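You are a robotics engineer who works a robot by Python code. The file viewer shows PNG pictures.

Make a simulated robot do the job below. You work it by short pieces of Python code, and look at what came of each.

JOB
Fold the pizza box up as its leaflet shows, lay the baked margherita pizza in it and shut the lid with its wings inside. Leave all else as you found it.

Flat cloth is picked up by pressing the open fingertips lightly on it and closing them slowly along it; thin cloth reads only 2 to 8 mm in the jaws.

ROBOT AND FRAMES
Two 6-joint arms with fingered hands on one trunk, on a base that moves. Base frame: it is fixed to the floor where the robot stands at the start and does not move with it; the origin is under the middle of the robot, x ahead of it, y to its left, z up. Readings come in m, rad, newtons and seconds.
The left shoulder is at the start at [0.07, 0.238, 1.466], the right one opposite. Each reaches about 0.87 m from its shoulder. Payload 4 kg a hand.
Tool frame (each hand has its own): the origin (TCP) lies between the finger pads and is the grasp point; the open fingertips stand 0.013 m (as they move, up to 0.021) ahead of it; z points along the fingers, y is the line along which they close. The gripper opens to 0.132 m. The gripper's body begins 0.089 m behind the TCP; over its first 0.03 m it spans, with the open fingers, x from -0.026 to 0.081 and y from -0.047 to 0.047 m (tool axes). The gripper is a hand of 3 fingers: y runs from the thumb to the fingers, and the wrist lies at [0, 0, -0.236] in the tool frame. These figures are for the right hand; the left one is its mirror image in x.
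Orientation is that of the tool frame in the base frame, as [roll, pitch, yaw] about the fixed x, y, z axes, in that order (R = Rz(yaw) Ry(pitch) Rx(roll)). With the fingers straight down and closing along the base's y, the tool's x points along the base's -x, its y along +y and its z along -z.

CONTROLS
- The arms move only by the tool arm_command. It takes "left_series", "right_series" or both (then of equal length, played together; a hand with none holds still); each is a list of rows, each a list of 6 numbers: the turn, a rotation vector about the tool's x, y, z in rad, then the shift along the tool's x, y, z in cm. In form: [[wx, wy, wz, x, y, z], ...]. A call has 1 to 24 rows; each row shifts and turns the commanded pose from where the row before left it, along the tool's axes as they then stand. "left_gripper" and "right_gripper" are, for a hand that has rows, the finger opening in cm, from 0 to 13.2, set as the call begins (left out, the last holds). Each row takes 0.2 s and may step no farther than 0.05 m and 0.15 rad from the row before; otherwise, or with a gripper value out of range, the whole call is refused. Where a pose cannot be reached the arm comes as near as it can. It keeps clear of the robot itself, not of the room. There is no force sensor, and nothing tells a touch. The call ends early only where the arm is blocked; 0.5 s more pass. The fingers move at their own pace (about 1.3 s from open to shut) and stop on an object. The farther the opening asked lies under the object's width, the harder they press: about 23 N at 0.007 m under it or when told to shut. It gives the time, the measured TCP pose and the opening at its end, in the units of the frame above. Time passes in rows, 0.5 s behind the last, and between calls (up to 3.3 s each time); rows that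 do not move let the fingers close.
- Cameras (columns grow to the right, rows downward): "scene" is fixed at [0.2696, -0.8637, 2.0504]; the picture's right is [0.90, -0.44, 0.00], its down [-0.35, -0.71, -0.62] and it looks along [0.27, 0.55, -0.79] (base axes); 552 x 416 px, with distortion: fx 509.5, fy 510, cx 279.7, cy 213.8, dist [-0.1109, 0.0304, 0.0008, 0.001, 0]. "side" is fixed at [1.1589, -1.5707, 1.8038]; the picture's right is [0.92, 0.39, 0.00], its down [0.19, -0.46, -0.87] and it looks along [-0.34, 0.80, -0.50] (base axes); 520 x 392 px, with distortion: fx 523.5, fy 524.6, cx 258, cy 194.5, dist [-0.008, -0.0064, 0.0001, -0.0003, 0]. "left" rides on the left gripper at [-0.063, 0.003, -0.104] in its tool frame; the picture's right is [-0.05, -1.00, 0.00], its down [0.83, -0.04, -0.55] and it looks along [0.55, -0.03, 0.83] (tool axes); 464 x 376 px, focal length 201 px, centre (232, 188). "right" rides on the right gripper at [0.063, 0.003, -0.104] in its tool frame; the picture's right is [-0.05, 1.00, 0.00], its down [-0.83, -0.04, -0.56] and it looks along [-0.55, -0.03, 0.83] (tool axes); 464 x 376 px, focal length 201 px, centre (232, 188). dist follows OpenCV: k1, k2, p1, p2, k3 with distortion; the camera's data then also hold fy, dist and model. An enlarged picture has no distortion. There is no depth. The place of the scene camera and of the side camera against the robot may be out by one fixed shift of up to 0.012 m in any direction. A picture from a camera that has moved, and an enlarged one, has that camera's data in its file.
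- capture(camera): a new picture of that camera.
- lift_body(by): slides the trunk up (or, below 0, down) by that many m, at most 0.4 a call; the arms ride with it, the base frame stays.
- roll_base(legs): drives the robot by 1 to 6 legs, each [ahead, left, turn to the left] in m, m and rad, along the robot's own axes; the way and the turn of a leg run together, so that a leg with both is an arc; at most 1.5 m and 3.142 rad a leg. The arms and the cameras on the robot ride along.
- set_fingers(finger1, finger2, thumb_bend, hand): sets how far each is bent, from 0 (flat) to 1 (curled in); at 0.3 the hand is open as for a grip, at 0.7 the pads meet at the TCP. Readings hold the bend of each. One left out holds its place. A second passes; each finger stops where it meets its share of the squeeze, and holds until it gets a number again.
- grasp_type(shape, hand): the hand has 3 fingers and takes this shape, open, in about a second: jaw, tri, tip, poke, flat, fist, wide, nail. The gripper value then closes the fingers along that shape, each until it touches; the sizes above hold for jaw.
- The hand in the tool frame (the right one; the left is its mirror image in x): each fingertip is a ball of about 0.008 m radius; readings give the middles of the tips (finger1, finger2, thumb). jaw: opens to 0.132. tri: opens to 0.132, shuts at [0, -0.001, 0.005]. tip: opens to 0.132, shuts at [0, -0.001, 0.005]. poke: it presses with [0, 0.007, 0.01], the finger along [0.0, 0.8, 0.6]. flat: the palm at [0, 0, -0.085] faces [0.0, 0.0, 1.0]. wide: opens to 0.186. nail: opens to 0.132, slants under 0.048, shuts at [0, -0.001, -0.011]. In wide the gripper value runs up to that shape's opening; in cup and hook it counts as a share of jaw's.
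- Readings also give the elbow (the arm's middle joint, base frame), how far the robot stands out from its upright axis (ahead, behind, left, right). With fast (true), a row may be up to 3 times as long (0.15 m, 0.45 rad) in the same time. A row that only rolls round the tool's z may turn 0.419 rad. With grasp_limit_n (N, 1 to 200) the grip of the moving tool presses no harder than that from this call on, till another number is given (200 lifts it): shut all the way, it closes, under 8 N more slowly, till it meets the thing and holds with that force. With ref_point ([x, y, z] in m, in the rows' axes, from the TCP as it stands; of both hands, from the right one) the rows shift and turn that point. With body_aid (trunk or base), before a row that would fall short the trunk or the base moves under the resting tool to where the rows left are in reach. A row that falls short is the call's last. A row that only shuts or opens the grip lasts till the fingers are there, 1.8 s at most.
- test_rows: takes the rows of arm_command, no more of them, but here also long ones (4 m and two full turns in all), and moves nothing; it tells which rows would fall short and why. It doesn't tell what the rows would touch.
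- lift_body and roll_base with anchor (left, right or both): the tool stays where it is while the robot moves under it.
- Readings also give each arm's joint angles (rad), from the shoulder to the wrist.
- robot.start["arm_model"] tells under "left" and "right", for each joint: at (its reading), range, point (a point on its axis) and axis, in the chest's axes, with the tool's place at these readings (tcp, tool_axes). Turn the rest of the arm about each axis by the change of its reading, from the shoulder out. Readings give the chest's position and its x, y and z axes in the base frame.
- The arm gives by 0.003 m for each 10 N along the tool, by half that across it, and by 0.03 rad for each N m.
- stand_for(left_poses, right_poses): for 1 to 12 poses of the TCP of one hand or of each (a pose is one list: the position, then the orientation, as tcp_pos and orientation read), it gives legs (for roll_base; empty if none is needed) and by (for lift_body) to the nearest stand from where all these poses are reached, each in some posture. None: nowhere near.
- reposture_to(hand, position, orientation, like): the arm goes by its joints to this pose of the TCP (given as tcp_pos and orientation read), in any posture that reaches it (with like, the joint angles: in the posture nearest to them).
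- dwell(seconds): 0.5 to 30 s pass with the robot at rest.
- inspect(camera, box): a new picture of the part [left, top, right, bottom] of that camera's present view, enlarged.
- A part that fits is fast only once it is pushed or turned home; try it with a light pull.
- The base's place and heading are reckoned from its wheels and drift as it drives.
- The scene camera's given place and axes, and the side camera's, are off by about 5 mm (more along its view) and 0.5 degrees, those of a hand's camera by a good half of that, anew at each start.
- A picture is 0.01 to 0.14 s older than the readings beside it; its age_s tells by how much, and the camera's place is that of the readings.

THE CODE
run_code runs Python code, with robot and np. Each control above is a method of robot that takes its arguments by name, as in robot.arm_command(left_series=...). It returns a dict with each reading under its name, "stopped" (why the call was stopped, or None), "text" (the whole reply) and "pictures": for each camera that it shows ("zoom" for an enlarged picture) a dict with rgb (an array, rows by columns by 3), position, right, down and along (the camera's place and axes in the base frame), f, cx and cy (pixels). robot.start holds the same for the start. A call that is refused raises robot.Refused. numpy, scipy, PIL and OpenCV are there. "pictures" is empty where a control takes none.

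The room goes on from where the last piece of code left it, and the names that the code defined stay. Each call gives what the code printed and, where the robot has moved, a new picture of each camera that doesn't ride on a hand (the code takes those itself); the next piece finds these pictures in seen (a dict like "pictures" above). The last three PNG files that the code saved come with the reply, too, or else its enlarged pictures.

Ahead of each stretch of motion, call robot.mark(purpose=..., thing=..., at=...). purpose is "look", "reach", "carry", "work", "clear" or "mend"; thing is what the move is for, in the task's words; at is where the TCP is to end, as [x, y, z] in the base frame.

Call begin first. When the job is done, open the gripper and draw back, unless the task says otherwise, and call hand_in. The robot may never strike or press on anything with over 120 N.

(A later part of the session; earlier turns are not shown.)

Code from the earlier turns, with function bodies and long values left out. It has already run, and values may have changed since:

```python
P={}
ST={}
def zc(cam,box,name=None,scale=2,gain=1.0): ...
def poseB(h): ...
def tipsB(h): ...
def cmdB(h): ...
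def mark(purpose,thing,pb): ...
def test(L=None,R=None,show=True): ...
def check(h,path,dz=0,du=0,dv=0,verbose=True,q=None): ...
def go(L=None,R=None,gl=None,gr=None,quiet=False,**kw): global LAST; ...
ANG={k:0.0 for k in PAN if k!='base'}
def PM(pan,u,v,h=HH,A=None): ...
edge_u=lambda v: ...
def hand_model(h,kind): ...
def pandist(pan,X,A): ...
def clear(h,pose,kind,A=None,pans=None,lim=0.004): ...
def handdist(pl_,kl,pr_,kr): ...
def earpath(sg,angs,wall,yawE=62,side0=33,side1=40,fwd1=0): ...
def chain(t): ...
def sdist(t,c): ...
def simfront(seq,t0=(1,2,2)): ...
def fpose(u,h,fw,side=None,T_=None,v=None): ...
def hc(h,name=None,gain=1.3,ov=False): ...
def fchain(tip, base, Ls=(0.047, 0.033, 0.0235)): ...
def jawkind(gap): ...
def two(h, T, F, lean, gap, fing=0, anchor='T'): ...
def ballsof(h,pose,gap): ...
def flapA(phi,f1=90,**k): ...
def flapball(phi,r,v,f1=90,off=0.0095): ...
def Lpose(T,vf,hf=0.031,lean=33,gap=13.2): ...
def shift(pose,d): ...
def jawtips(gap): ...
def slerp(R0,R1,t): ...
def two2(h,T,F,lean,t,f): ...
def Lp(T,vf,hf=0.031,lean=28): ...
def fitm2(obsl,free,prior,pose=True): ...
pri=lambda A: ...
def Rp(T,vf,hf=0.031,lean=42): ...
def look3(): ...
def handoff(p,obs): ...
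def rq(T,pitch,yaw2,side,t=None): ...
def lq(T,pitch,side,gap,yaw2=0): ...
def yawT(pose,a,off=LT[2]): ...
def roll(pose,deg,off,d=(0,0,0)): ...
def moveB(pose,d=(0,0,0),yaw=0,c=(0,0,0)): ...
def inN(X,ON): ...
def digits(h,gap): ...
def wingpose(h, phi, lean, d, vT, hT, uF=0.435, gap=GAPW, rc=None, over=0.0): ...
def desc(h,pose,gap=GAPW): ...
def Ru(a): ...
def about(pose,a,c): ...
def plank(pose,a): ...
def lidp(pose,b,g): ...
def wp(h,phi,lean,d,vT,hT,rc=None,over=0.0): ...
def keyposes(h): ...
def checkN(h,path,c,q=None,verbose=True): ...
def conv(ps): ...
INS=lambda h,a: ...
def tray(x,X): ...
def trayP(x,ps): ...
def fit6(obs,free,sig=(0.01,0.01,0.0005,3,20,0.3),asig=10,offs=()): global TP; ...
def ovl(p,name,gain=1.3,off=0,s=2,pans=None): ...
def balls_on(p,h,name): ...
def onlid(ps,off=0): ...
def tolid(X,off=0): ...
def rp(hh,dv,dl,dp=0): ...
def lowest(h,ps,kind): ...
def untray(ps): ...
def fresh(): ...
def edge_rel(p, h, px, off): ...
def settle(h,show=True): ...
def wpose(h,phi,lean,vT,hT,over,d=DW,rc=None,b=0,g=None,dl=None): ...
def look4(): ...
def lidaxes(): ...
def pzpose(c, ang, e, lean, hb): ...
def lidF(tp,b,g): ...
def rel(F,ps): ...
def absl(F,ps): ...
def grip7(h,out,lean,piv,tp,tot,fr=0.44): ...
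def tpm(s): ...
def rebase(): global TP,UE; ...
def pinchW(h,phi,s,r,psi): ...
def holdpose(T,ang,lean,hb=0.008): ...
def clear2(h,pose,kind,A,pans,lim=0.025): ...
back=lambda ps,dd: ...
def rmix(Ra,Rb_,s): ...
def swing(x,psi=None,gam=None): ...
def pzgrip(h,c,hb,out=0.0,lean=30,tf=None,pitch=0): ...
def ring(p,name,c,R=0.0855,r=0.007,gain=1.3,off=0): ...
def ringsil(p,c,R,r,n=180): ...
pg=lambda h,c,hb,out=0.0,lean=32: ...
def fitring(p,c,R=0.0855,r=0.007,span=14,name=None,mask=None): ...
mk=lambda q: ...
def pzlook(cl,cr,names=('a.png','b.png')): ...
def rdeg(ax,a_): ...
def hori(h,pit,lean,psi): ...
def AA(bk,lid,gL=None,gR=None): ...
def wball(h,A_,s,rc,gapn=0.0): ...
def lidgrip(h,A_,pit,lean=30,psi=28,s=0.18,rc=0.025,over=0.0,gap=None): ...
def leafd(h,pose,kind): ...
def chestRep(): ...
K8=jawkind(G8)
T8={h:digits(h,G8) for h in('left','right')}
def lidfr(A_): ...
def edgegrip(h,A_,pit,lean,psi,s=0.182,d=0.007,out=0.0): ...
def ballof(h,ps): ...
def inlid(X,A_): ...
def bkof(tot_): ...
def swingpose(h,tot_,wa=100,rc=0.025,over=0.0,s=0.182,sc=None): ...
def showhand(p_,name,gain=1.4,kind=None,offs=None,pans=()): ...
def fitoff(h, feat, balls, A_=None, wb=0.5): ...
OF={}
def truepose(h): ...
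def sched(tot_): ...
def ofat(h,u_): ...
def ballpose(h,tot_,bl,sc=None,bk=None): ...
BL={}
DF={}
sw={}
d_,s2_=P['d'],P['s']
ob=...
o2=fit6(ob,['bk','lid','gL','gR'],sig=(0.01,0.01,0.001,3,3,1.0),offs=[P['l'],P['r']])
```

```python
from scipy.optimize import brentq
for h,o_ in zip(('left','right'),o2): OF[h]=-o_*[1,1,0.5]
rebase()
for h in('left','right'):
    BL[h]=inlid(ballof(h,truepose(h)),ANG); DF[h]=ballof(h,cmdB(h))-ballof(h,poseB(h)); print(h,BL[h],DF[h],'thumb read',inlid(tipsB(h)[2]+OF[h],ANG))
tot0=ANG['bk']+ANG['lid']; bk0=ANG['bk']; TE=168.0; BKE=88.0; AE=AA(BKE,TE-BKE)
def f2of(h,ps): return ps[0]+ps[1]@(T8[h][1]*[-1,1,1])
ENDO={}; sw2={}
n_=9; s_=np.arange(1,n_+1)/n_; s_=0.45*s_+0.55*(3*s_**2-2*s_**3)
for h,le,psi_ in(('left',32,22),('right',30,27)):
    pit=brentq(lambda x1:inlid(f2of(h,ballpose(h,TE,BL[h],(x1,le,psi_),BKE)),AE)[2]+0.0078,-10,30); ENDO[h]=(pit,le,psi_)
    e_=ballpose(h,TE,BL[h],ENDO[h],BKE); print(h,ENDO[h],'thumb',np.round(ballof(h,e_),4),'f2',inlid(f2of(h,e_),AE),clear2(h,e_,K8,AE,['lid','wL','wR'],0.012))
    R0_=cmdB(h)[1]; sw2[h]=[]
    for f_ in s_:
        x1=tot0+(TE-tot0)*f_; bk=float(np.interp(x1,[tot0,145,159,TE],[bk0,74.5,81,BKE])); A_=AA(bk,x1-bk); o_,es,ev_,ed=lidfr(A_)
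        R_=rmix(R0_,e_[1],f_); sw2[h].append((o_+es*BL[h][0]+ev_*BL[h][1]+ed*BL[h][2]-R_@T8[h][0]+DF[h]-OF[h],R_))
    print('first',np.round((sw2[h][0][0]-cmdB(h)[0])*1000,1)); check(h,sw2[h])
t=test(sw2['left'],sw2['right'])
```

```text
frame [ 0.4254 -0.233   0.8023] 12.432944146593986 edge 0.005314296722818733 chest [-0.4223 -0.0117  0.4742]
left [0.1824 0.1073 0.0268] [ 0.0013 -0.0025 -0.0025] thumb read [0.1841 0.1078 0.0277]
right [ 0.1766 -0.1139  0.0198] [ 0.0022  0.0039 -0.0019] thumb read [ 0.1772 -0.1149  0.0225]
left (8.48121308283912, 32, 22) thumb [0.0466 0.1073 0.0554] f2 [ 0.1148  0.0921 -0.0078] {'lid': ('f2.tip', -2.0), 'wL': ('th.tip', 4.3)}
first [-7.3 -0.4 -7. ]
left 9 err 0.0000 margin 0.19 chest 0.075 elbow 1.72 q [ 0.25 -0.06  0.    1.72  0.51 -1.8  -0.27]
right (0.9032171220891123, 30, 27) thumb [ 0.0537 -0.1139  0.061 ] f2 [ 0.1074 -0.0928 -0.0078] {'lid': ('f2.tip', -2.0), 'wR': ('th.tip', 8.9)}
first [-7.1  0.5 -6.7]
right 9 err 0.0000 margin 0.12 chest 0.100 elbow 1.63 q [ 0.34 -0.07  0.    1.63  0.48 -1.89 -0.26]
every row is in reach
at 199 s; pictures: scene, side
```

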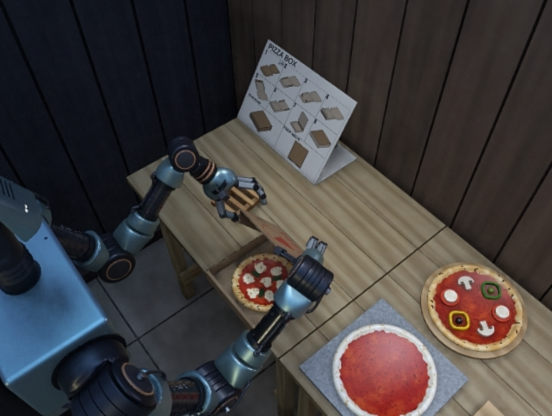

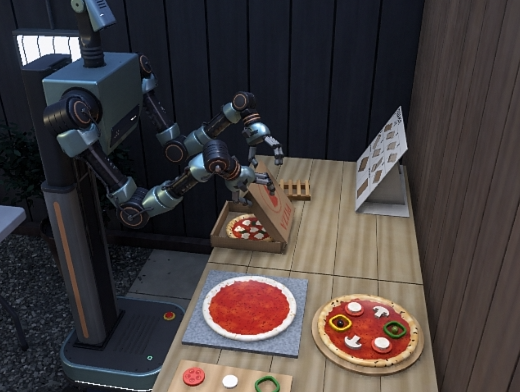

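```python
for h in('left','right'):
    ft=np.array(ST[h+'_fingertips']); T8[h]=(ft[2],T8[h][1],T8[h][2])
    BL[h]=inlid(ballof(h,truepose(h)),ANG); DF[h]=ballof(h,cmdB(h))-ballof(h,poseB(h)); print(h,BL[h],DF[h])
for h,sg,le,psi_ in(('left',1,32,22),('right',-1,30,27)):
    pit=brentq(lambda x1:inlid(f2of(h,ballpose(h,TE,BL[h],(x1,le,psi_),BKE)),AE)[2]+0.0082,-10,30); ENDO[h]=(pit,le,psi_)
    e_=ballpose(h,TE,BL[h],ENDO[h],BKE); print(h,ENDO[h],'thumb',np.round(ballof(h,e_),4),'f2',inlid(f2of(h,e_),AE))
    R0_=cmdB(h)[1]; sw2[h]=[]
    for f_ in s_:
        x1=tot0+(TE-tot0)*f_; bk=float(np.interp(x1,[tot0,145,159,TE],[bk0,74.5,81,BKE])); A_=AA(bk,x1-bk); o_,es,ev_,ed=lidfr(A_)
        R_=rmix(R0_,e_[1],f_); sw2[h].append((o_+es*BL[h][0]+ev_*(BL[h][1]-sg*0.0006*f_)+ed*BL[h][2]-R_@T8[h][0]+DF[h]-OF[h],R_))
mark('work','lid',[0.08,0.0,0.063])
r_=go(L=sw2['left'],R=sw2['right'])
settle('left'); settle('right')
ANG.update(bk=BKE,lid=TE-BKE)
for h in('left','right'): print(h,inlid(tipsB(h)+OF[h],ANG).tolist(),tipsB(h)[2]+OF[h])
P['l']=hc('left',None); P['r']=hc('right',None); ovl(P['l'],'a.png',1.3,off=-OF['left']); ovl(P['r'],'b.png',1.3,off=-OF['right'])
P['d']=zc('side',[200,180,310,263],None,2,1.5); ovl(P['d'],'c.png',1.9)
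```

```text
left [0.1841 0.1078 0.0277] [ 0.0013 -0.0025 -0.0025]
right [ 0.1772 -0.1149  0.0225] [ 0.0022  0.0039 -0.0019]
left (10.368884883845253, 32, 22) thumb [0.0447 0.1078 0.0549] f2 [ 0.1162  0.0917 -0.0082]
right (2.9014788157906457, 30, 27) thumb [ 0.0526 -0.1149  0.0585] f2 [ 0.1065 -0.0924 -0.0082]
left tcp [0.0785 0.0955 0.0697] err mm [0.5 2.1 1.2] rot [ 0.003 -0.003 -0.002] gap 0.0607 q [0.222, -0.047, 0.0, 1.765, 0.525, -1.782, -0.286]
   tips [[0.1071, 0.0706, 0.0849], [0.1179, 0.0902, 0.0743], [0.0443, 0.1058, 0.0522]] tool [[-0.0127, 0.0385, 0.0048], [0.012, 0.0378, 0.005], [-0.0004, -0.0396, 0.0039]]
right tcp [ 0.0876 -0.0972  0.0729] err mm [-1.6 -2.7  0.9] rot [-0.008 -0.011  0.004] gap 0.0606 q [0.304, -0.084, 0.0, 1.686, 0.454, -1.874, -0.286]
   tips [[0.1152, -0.07, 0.084], [0.1266, -0.0883, 0.0736], [0.0527, -0.1112, 0.0583]] tool [[0.0122, 0.038, 0.0052], [-0.0117, 0.0378, 0.0058], [0.0, -0.0401, 0.004]]
chest [-0.4224 -0.0122  0.4743] t 200.9
left settled by mm [-0.1  0.5  0.7] err to cmd [0.4 2.7 1.9]
right settled by mm [1.7 0.8 0.1] err to cmd [ 0.1 -2.   1.1]
left [[0.1276, 0.0722, -0.017], [0.1149, 0.0917, -0.0088], [0.1823, 0.1075, 0.0279]] [0.0464 0.1075 0.0543]
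right [[0.1179, -0.0713, -0.0162], [0.1045, -0.0896, -0.0084], [0.1736, -0.1127, 0.0217]] [ 0.0563 -0.1127  0.0586]
at 201 s; pictures: scene, side, a.png, b.png, c.png
```

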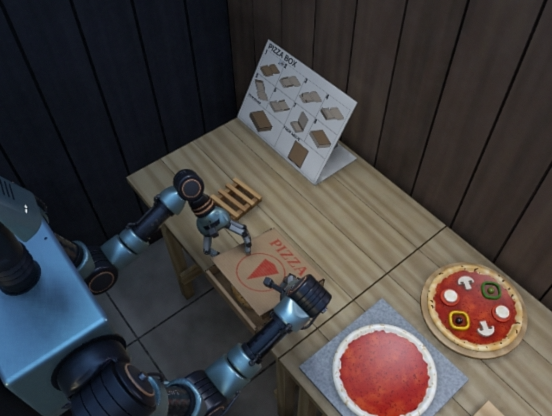

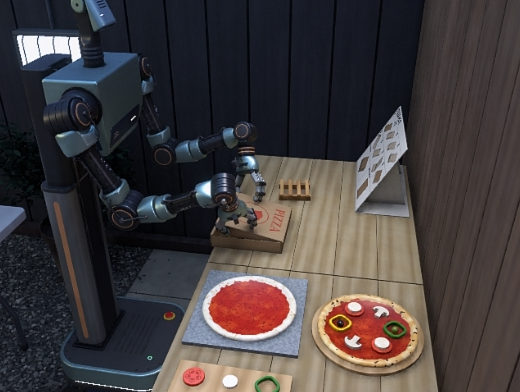

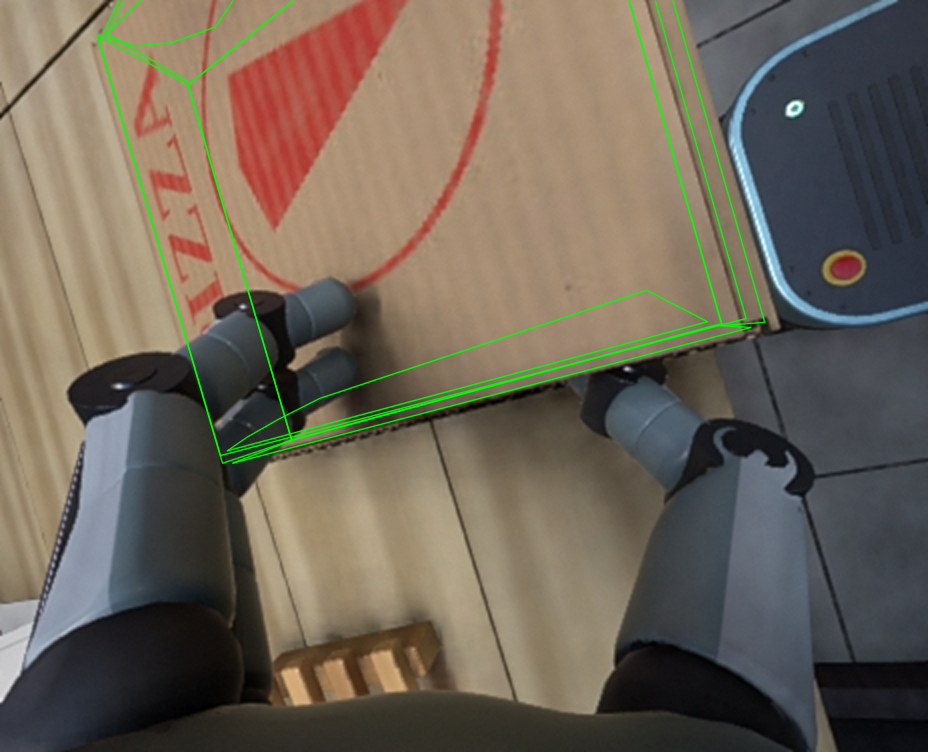

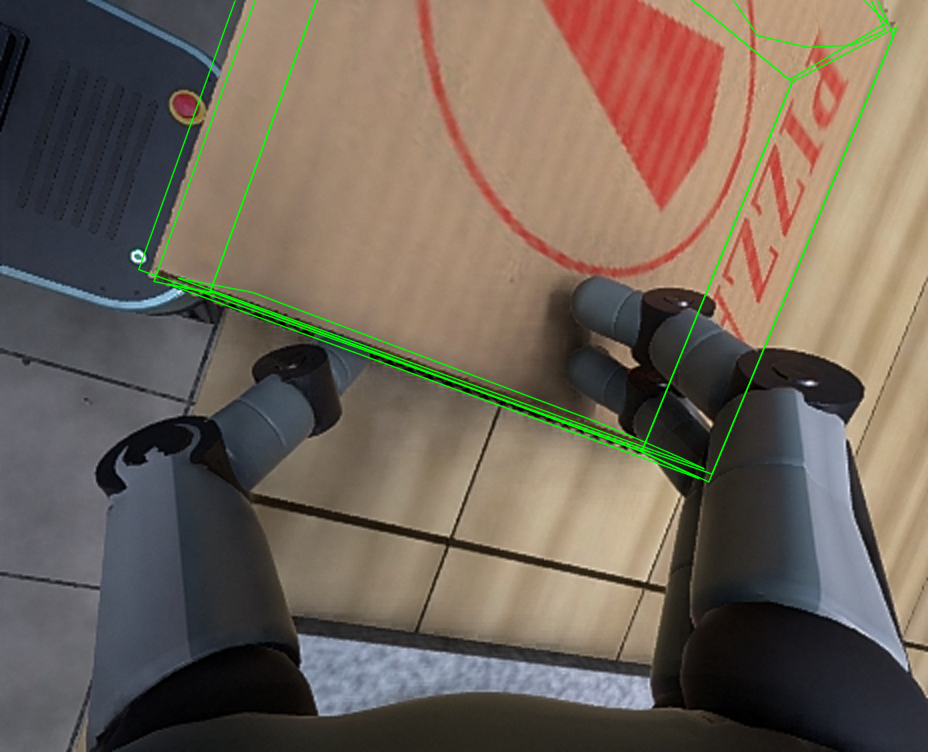

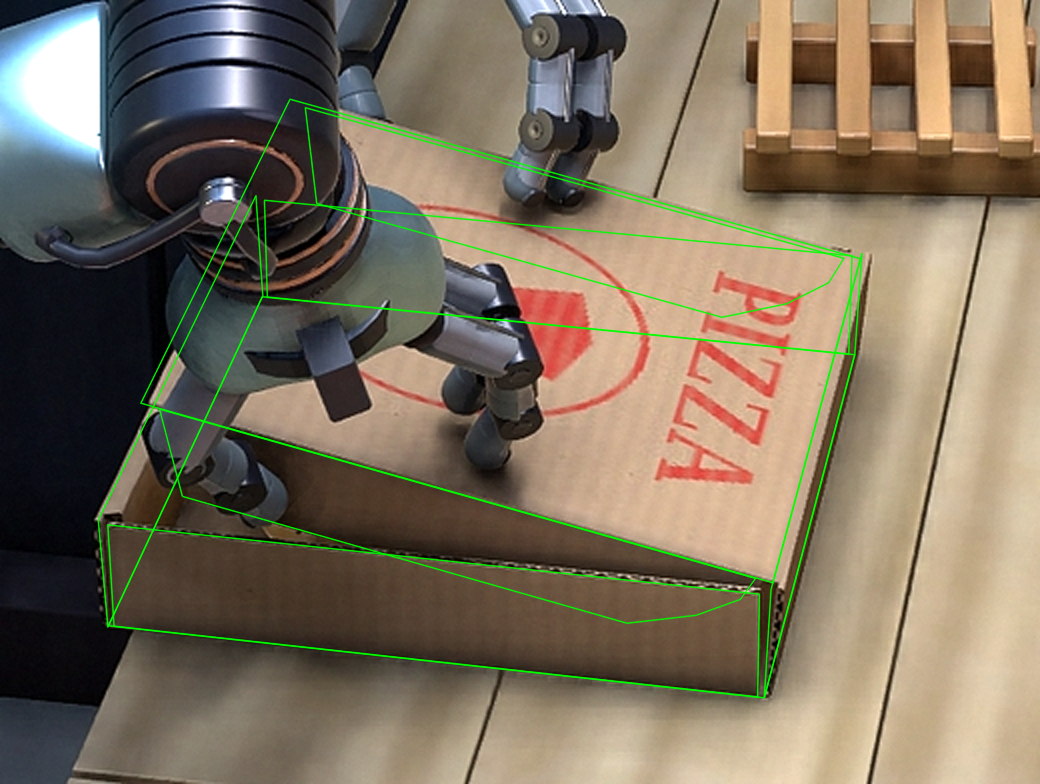

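```python
P['s']=zc('scene',[195,205,335,335],'a.png',2,1.5)
P['l2']=zc('left',[270,110,420,230],'b.png',2,1.6)
P['e']=zc('side',[255,205,305,260],'c.png',2,2.2)
```

```text
at 201 s; pictures: a.png, b.png, c.png
```

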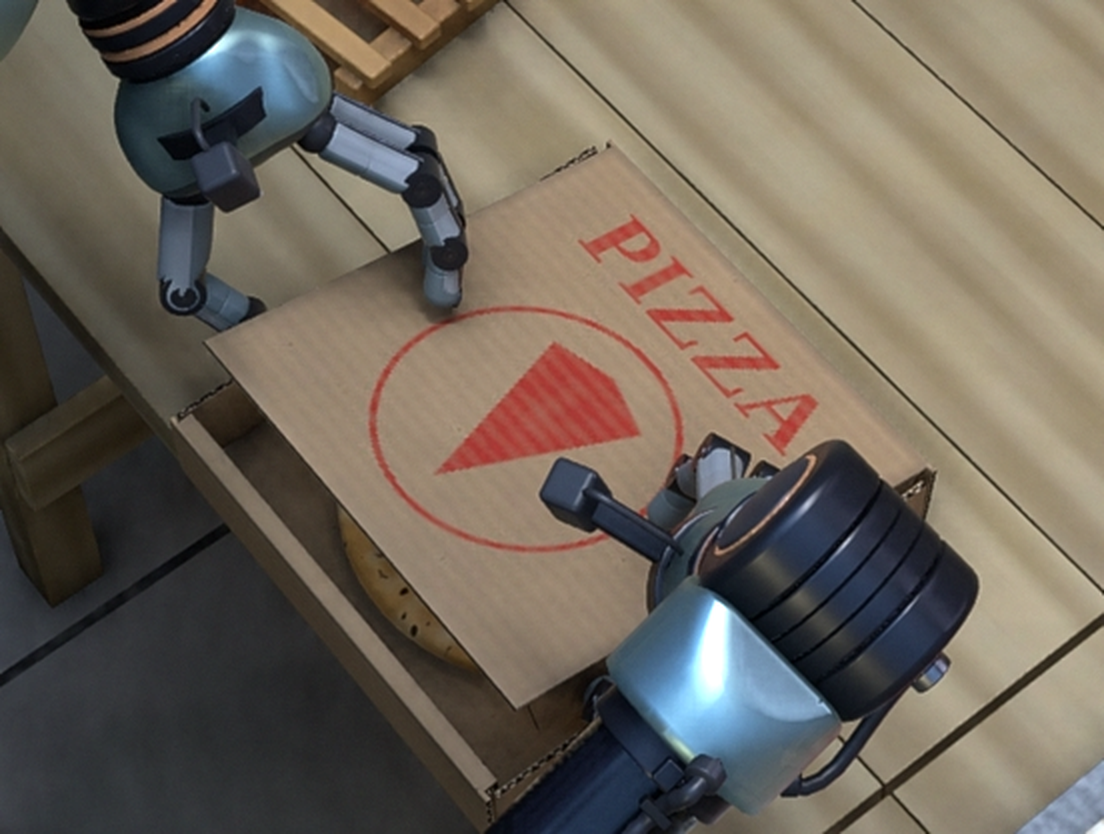

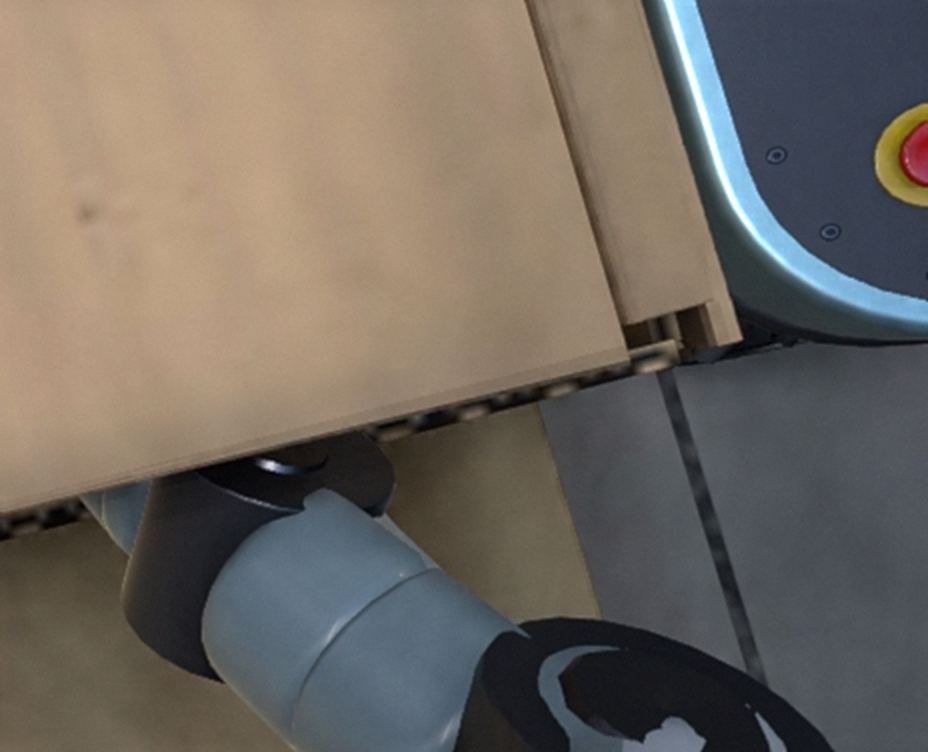

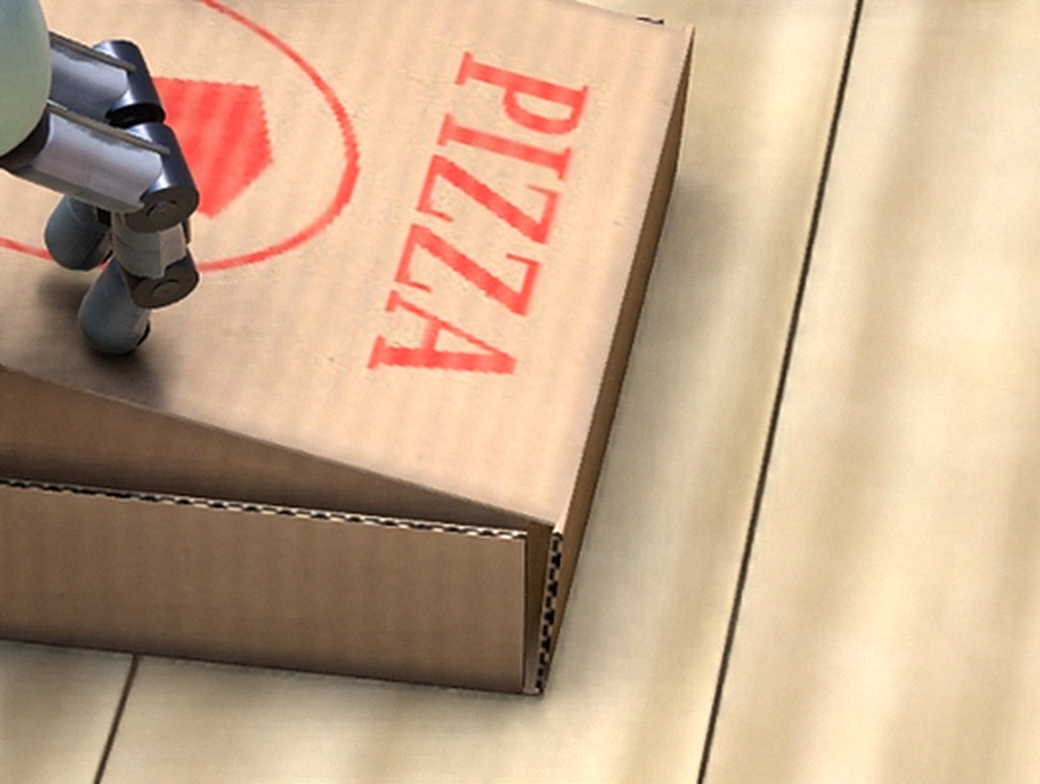

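```python
d_,s2_,e_=P['d'],P['s'],P['e']
ob=[(e_,('wR',0.2267,-0.1542),526,534),(e_,('base',0.2267,-0.1115),523,689),(e_,('bk',0.274,-0.1115),559,531),(e_,('bk',0.274,0.1115),691,29),(e_,('wL',0.2267,0.1542),663,20),(d_,('wR',0,-0.1542),108,524),(d_,('base',0,-0.1115),107,625),
(s2_,('wL',0,0.1542),180,414),(s2_,('wL',0.2267,0.1542),597,149),(s2_,('lid',0.4965,0.1075),205,343),(s2_,('lid',0.4965,-0.1075),516,709),(s2_,('bk',0.274,0.1115),610,144),(s2_,('bk',0.274,-0.1115),934,469),(s2_,('wR',0,-0.1542),496,792),
(P['l'],('lid',0.4965,0.1075,-0.0026),743,336),(P['l'],('bk',0.274,-0.1115),94,42),(P['l'],('wL',0,0.1542),759,334),(P['r'],('lid',0.4965,-0.1075,-0.0026),150,275),(P['r'],('bk',0.274,0.1115),894,23)]
o2=fit6(ob,['bk','lid'],sig=(0.01,0.01,0.0005,3,0.5,0.5),offs=[P['l'],P['r']])
for h,o_ in zip(('left','right'),o2): print(h,'in lid',inlid(tipsB(h)-o_,ANG).tolist(),'with OF',inlid(tipsB(h)+OF[h],ANG).tolist())
showhand(P['d'],'a.png',1.9,offs={'left':-o2[0],'right':-o2[1]}); showhand(P['s'],'b.png',1.5,offs={'left':-o2[0],'right':-o2[1]}); print(edge_u(0.11),edge_u(-0.11))
```

```text
tray [-0.5  1.3  0.2] [ 0.28 -0.1  -0.11] {'bk': 83.8, 'lid': 84.2} offs [array([-3. ,  0.9, -0.1]), array([-3.1,  1.3, -0.7])]
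res [ 0.5  0.8  0.3  1.3 -0.4 -1.  -1.3 -5.3 -1.4  5.3  0.2 -2.3  7.2 -1.7 -0.5  2.3 -1.6  0.2  0.4  0.3  0.1  0.1 -0.4 -3.5  1.9  2.5 -1.7  3.6 -1.1 -0.8 -0.7
  1.6  1.9  0.2 -0.6 -2.   1.5  4.5]
left in lid [[0.1293, 0.0688, -0.0156], [0.1164, 0.0883, -0.0076], [0.1837, 0.1045, 0.0293]] with OF [[0.1302, 0.0708, -0.0166], [0.1174, 0.0903, -0.0086], [0.1846, 0.1065, 0.0283]]
right in lid [[0.12, -0.0719, -0.0164], [0.1067, -0.0902, -0.0085], [0.1758, -0.1129, 0.0217]] with OF [[0.1211, -0.0728, -0.0155], [0.1078, -0.0911, -0.0076], [0.1769, -0.1138, 0.0226]]
0.003684348704648425 0.006944244740989041
at 201 s; pictures: a.png, b.png
```

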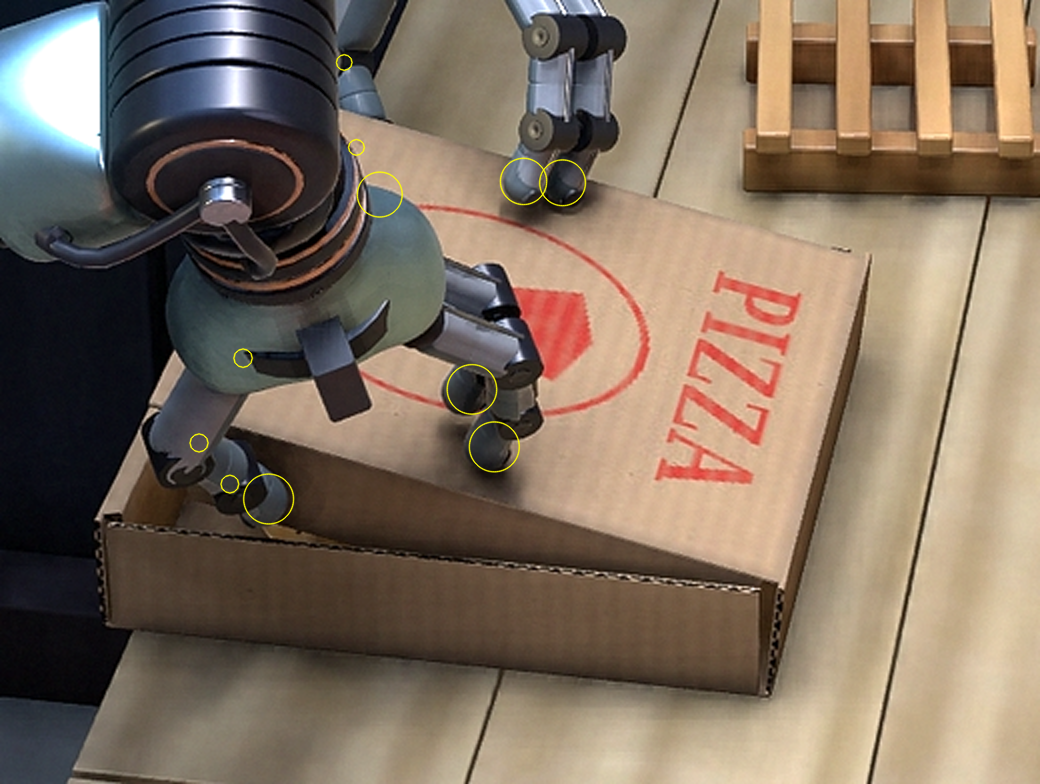

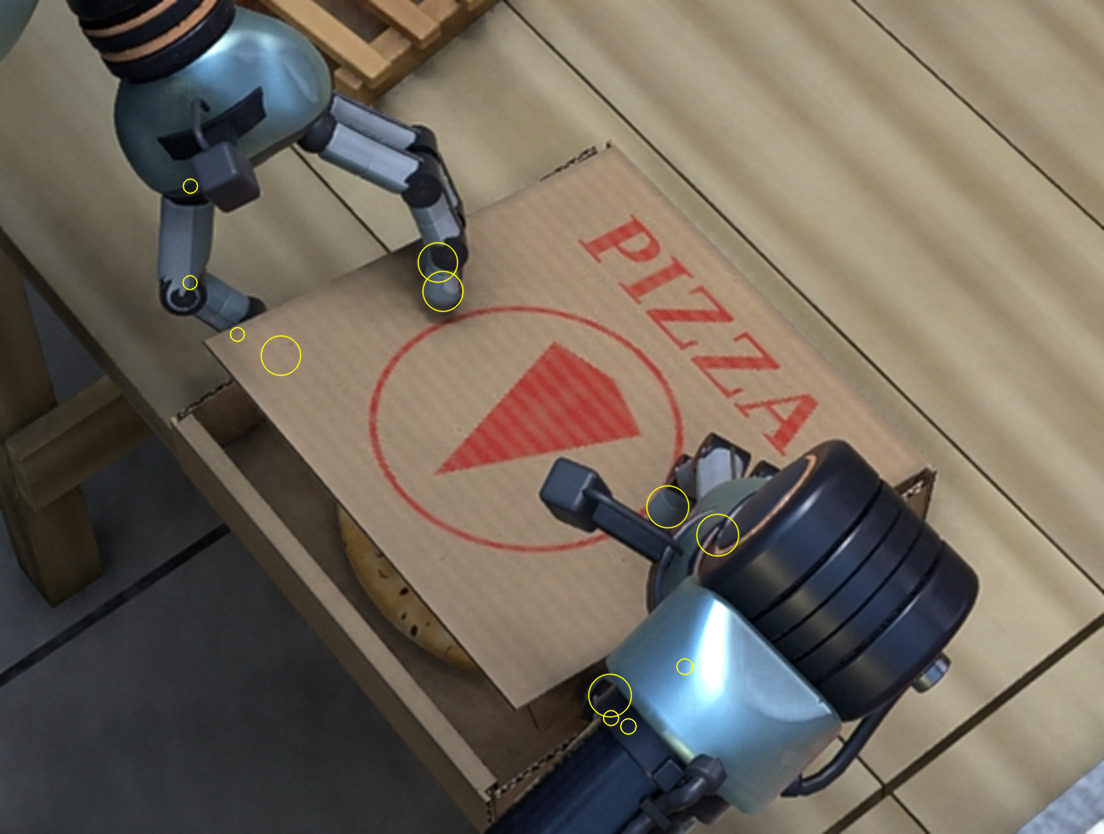

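```python
OF['left']=np.array([0.0028,0.0,0.0004]); OF['right']=np.array([0.0025,-0.0017,0.0003])
pr8={}
for h,sg,dv_,ro in(('left',1,0.008,12.5),('right',-1,0.007,7.0)):
    c0=cmdB(h); tp_=tipsB(h)+OF[h]; f2t=np.array(ST[h+'_fingertips'][1]); fl=inlid(tp_[1],ANG); pa_=[]
    F0=c0[0]+c0[1]@f2t
    def fpos(bk,tot_): o_,es,ev_,ed=lidfr(AA(bk,tot_-bk)); return o_+es*fl[0]+ev_*fl[1]+ed*fl[2]
    base_=fpos(ANG['bk'],ANG['bk']+ANG['lid'])
    for bk,tot_,fo,extra in[(86.5,168,0,0),(88,168,0.12,0.0003),(88,168,0.45,0.001),(88,168.2,0.8,0.0015),(88,169,1,0.002),(88,172,1,0.003),(88,175.5,1,0.004),(88,178.5,1,0.005),(88,180,1,0.006)]:
        R_=rdeg('z',-sg*ro*fo)@c0[1]; F=F0+fpos(bk,tot_)-base_+[0,sg*(dv_+0.0025)*fo,-extra]; pa_.append((F-R_@f2t,R_))
        th_=pa_[-1][0]+R_@np.array(ST[h+'_fingertips'][2])+OF[h]-DF[h]*[1,1-min(1,2*fo),1]
        print(h,tot_,'thumb',np.round(th_,4))
    pr8[h]=pa_; check(h,pa_)
t=test(pr8['left'],pr8['right'])
```

```text
left 168 thumb [0.0431 0.1061 0.0542]
left 168 thumb [0.0424 0.1086 0.0539]
left 168 thumb [0.0438 0.1157 0.0532]
left 168.2 thumb [0.0456 0.1245 0.0523]
left 169 thumb [0.0465 0.1296 0.0503]
left 172 thumb [0.0451 0.1296 0.0433]
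left 175.5 thumb [0.0438 0.1296 0.0353]
left 178.5 thumb [0.0431 0.1296 0.0282]
left 180 thumb [0.0428 0.1296 0.0241]
left 9 err 0.0000 margin 0.16 chest 0.106 elbow 1.59 q [ 0.27  0.01  0.    1.59  0.61 -1.79 -0.52]
right 168 thumb [ 0.0524 -0.1138  0.06  ]
right 168 thumb [ 0.0515 -0.1151  0.0598]
right 168 thumb [ 0.0525 -0.1186  0.0591]
right 168.2 thumb [ 0.0536 -0.1246  0.0582]
right 169 thumb [ 0.054  -0.1283  0.0563]
right 172 thumb [ 0.0526 -0.1283  0.0498]
right 175.5 thumb [ 0.0514 -0.1283  0.0424]
right 178.5 thumb [ 0.0507 -0.1283  0.0358]
right 180 thumb [ 0.0504 -0.1283  0.032 ]
right 9 err 0.0000 margin 0.10 chest 0.092 elbow 1.56 q [ 0.32 -0.03  0.    1.56  0.52 -1.85 -0.42]
every row is in reach
at 201 s; pictures: scene, side
```

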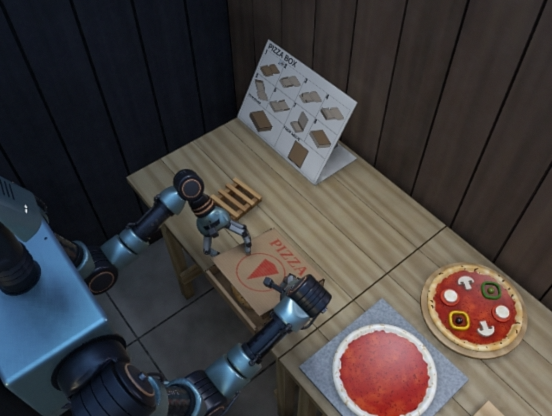

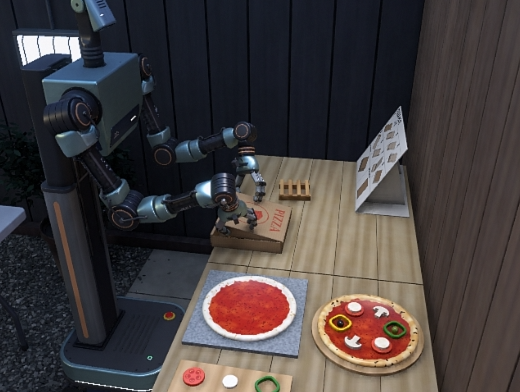

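```python
for h,sg,dv_,ro,fos in(('left',1,0.008,12.5,[0,0.15,0.45,0.8,1,1,1,1,1]),('right',-1,0.007,8.0,[0,0.02,0.17,0.58,0.95,1,1,1,1])):
    c0=cmdB(h); tp_=tipsB(h)+OF[h]; f2t=np.array(ST[h+'_fingertips'][1]); fl=inlid(tp_[1],ANG); pa_=[]
    F0=c0[0]+c0[1]@f2t
    def fpos(bk,tot_): o_,es,ev_,ed=lidfr(AA(bk,tot_-bk)); return o_+es*fl[0]+ev_*fl[1]+ed*fl[2]
    base_=fpos(ANG['bk'],ANG['bk']+ANG['lid'])
    for (bk,tot_,extra),fo in zip([(86.5,168,0),(88,168,0.0003),(88,168,0.001),(88,168.2,0.0015),(88,169,0.002),(88,172,0.003),(88,175.5,0.004),(88,178.5,0.005),(88,180,0.006)],fos):
        R_=rdeg('z',-sg*ro*fo)@c0[1]; F=F0+fpos(bk,tot_)-base_+[0,sg*(dv_+0.0025)*fo,-extra]; pa_.append((F-R_@f2t,R_))
    pr8[h]=pa_
mark('work','lid',[0.08,0.0,0.04])
r_=go(L=pr8['left'],R=pr8['right'])
settle('left'); settle('right')
ANG.update(bk=88,lid=92,gL=89,gR=89)
for h in('left','right'): print(h,(tipsB(h)+OF[h]).round(4).tolist())
P['l']=hc('left','a.png'); P['r']=hc('right','b.png')
P['d']=zc('side',[200,180,310,263],'c.png',2,1.9)
```

```text
left tcp [0.0723 0.1138 0.0438] err mm [-0.3  1.6  5.2] rot [-0.001 -0.005  0.001] gap 0.0598 q [0.264, 0.023, 0.0, 1.618, 0.625, -1.798, -0.51]
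   tips [[0.0948, 0.0835, 0.0592], [0.1096, 0.1002, 0.0486], [0.0425, 0.1314, 0.0264]] tool [[-0.0127, 0.0385, 0.0048], [0.012, 0.0378, 0.005], [0.0006, -0.0385, 0.0037]]
right tcp [ 0.0816 -0.111   0.047 ] err mm [-1.9 -1.7  2.9] rot [-0.001 -0.011 -0.002] gap 0.0605 q [0.314, -0.031, 0.0, 1.583, 0.518, -1.857, -0.436]
   tips [[0.1053, -0.0805, 0.0582], [0.1202, -0.0969, 0.0484], [0.05, -0.129, 0.0331]] tool [[0.0122, 0.038, 0.0052], [-0.012, 0.039, 0.0053], [0.0, -0.0387, 0.0035]]
chest [-0.4245 -0.0132  0.4744] t 203.2
left settled by mm [-0.4 -1.4 -1.6] err to cmd [-0.7  0.2  3.6]
right settled by mm [1.2 1.4 0.4] err to cmd [-0.7 -0.2  3.4]
left [[0.0972, 0.082, 0.0579], [0.112, 0.0987, 0.0473], [0.0449, 0.13, 0.0253]]
right [[0.109, -0.0807, 0.0589], [0.1239, -0.097, 0.049], [0.0538, -0.1293, 0.034]]
at 203 s; pictures: scene, side, a.png, b.png, c.png
```

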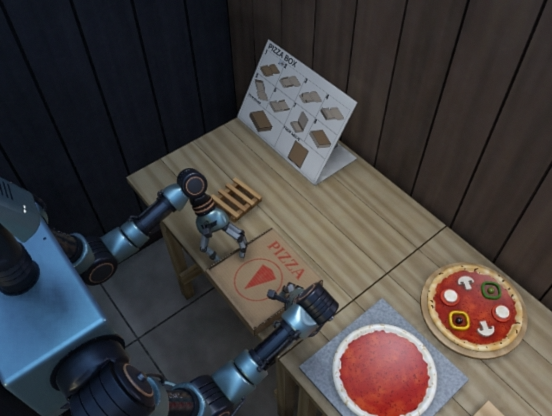

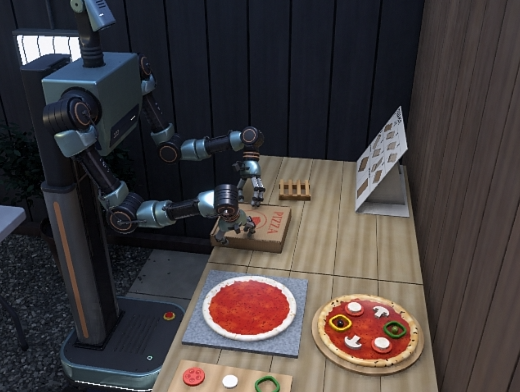

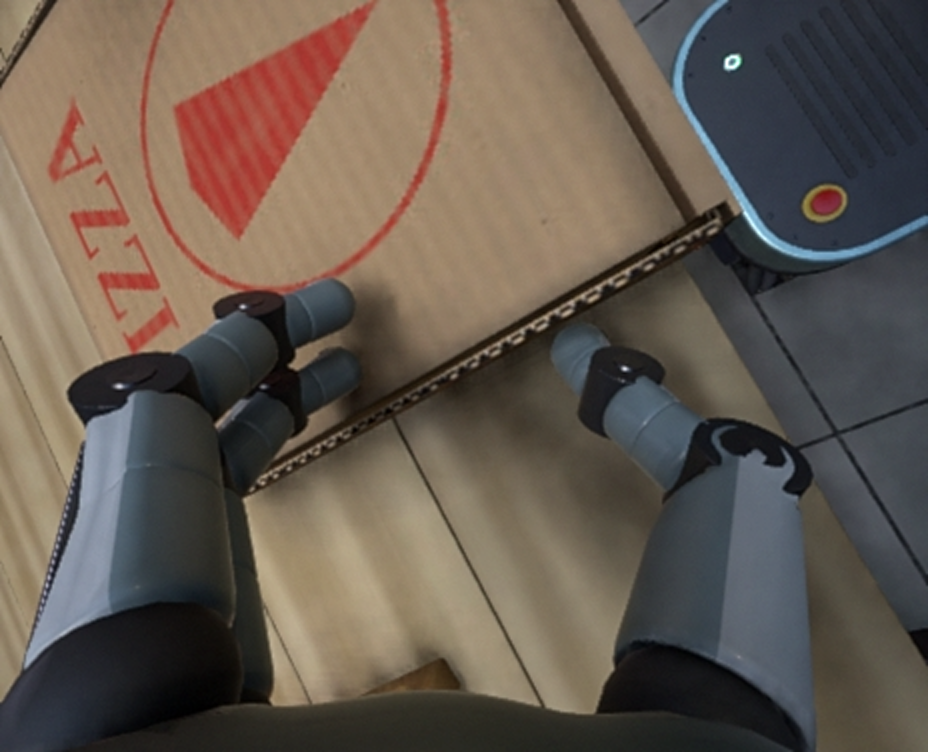

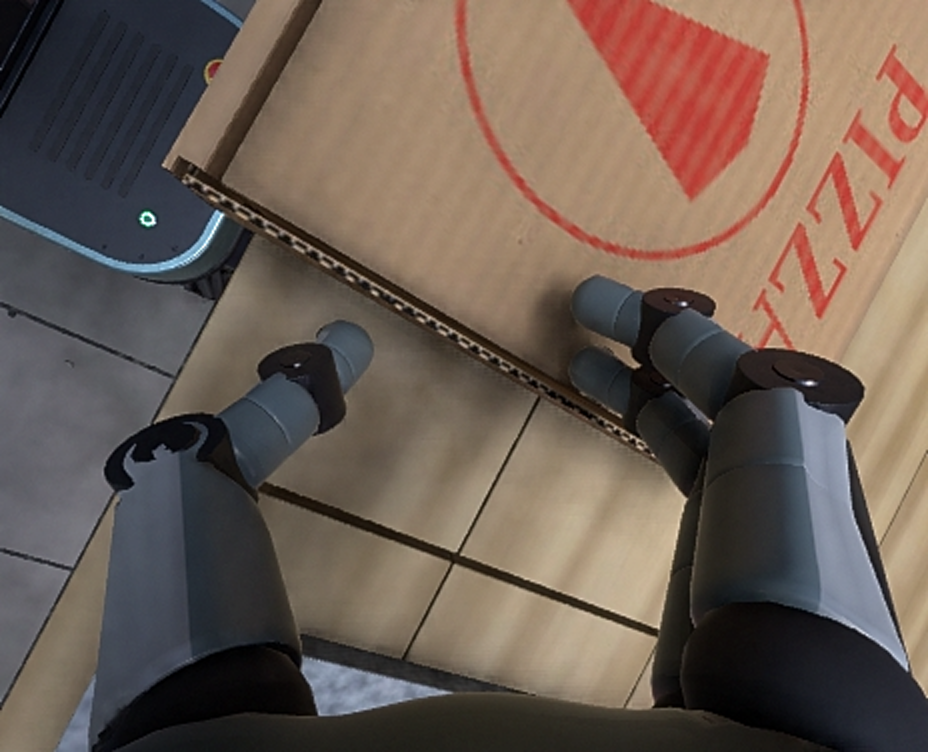

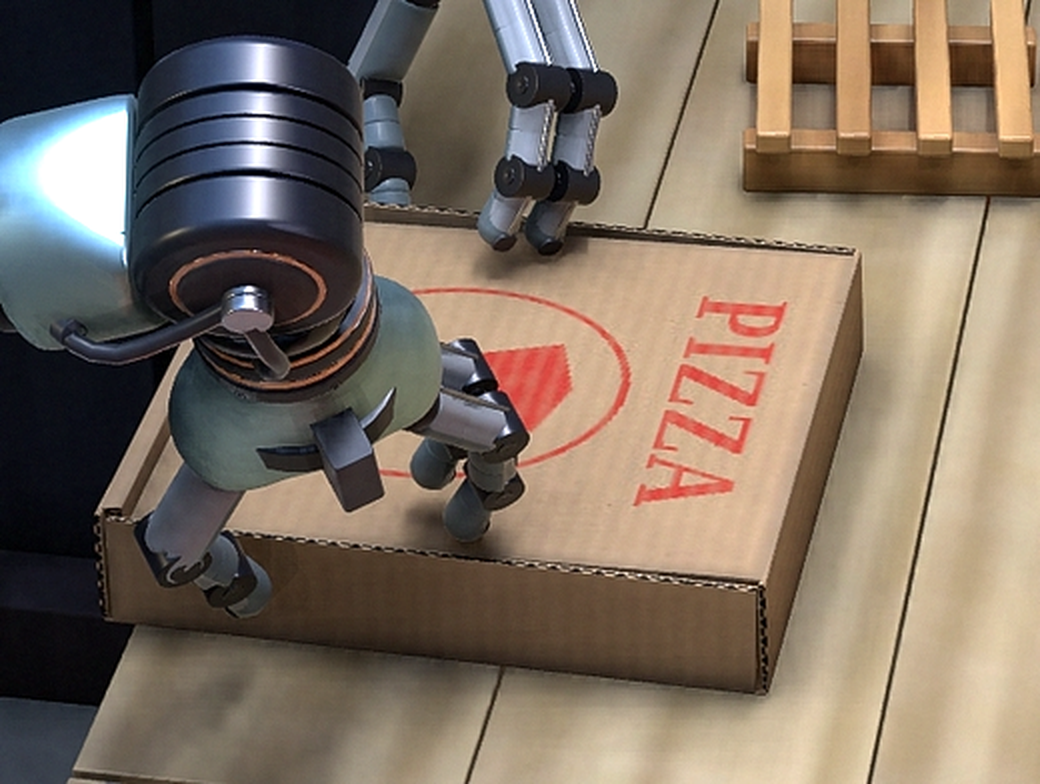

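```python
mark('clear','lid',[0.075,0.0,0.085])
pa={}
for h,sg in(('left',1),('right',-1)):
    a0=cmdB(h); pa[h]=[shift(a0,[x1,sg*x2,x3]) for x1,x2,x3 in[(0,0,0.005),(0,0.001,0.013),(-0.001,0.006,0.028),(-0.003,0.014,0.044)]]
r_=go(L=pa['left'],R=pa['right'],quiet=True)
P['d']=zc('side',[200,180,310,263],'a.png',2,1.9); P['s']=zc('scene',[195,205,345,345],'b.png',2,1.5); P['l']=hc('left','c.png')
```

```text
at 204 s; pictures: scene, side, a.png, b.png, c.png
```

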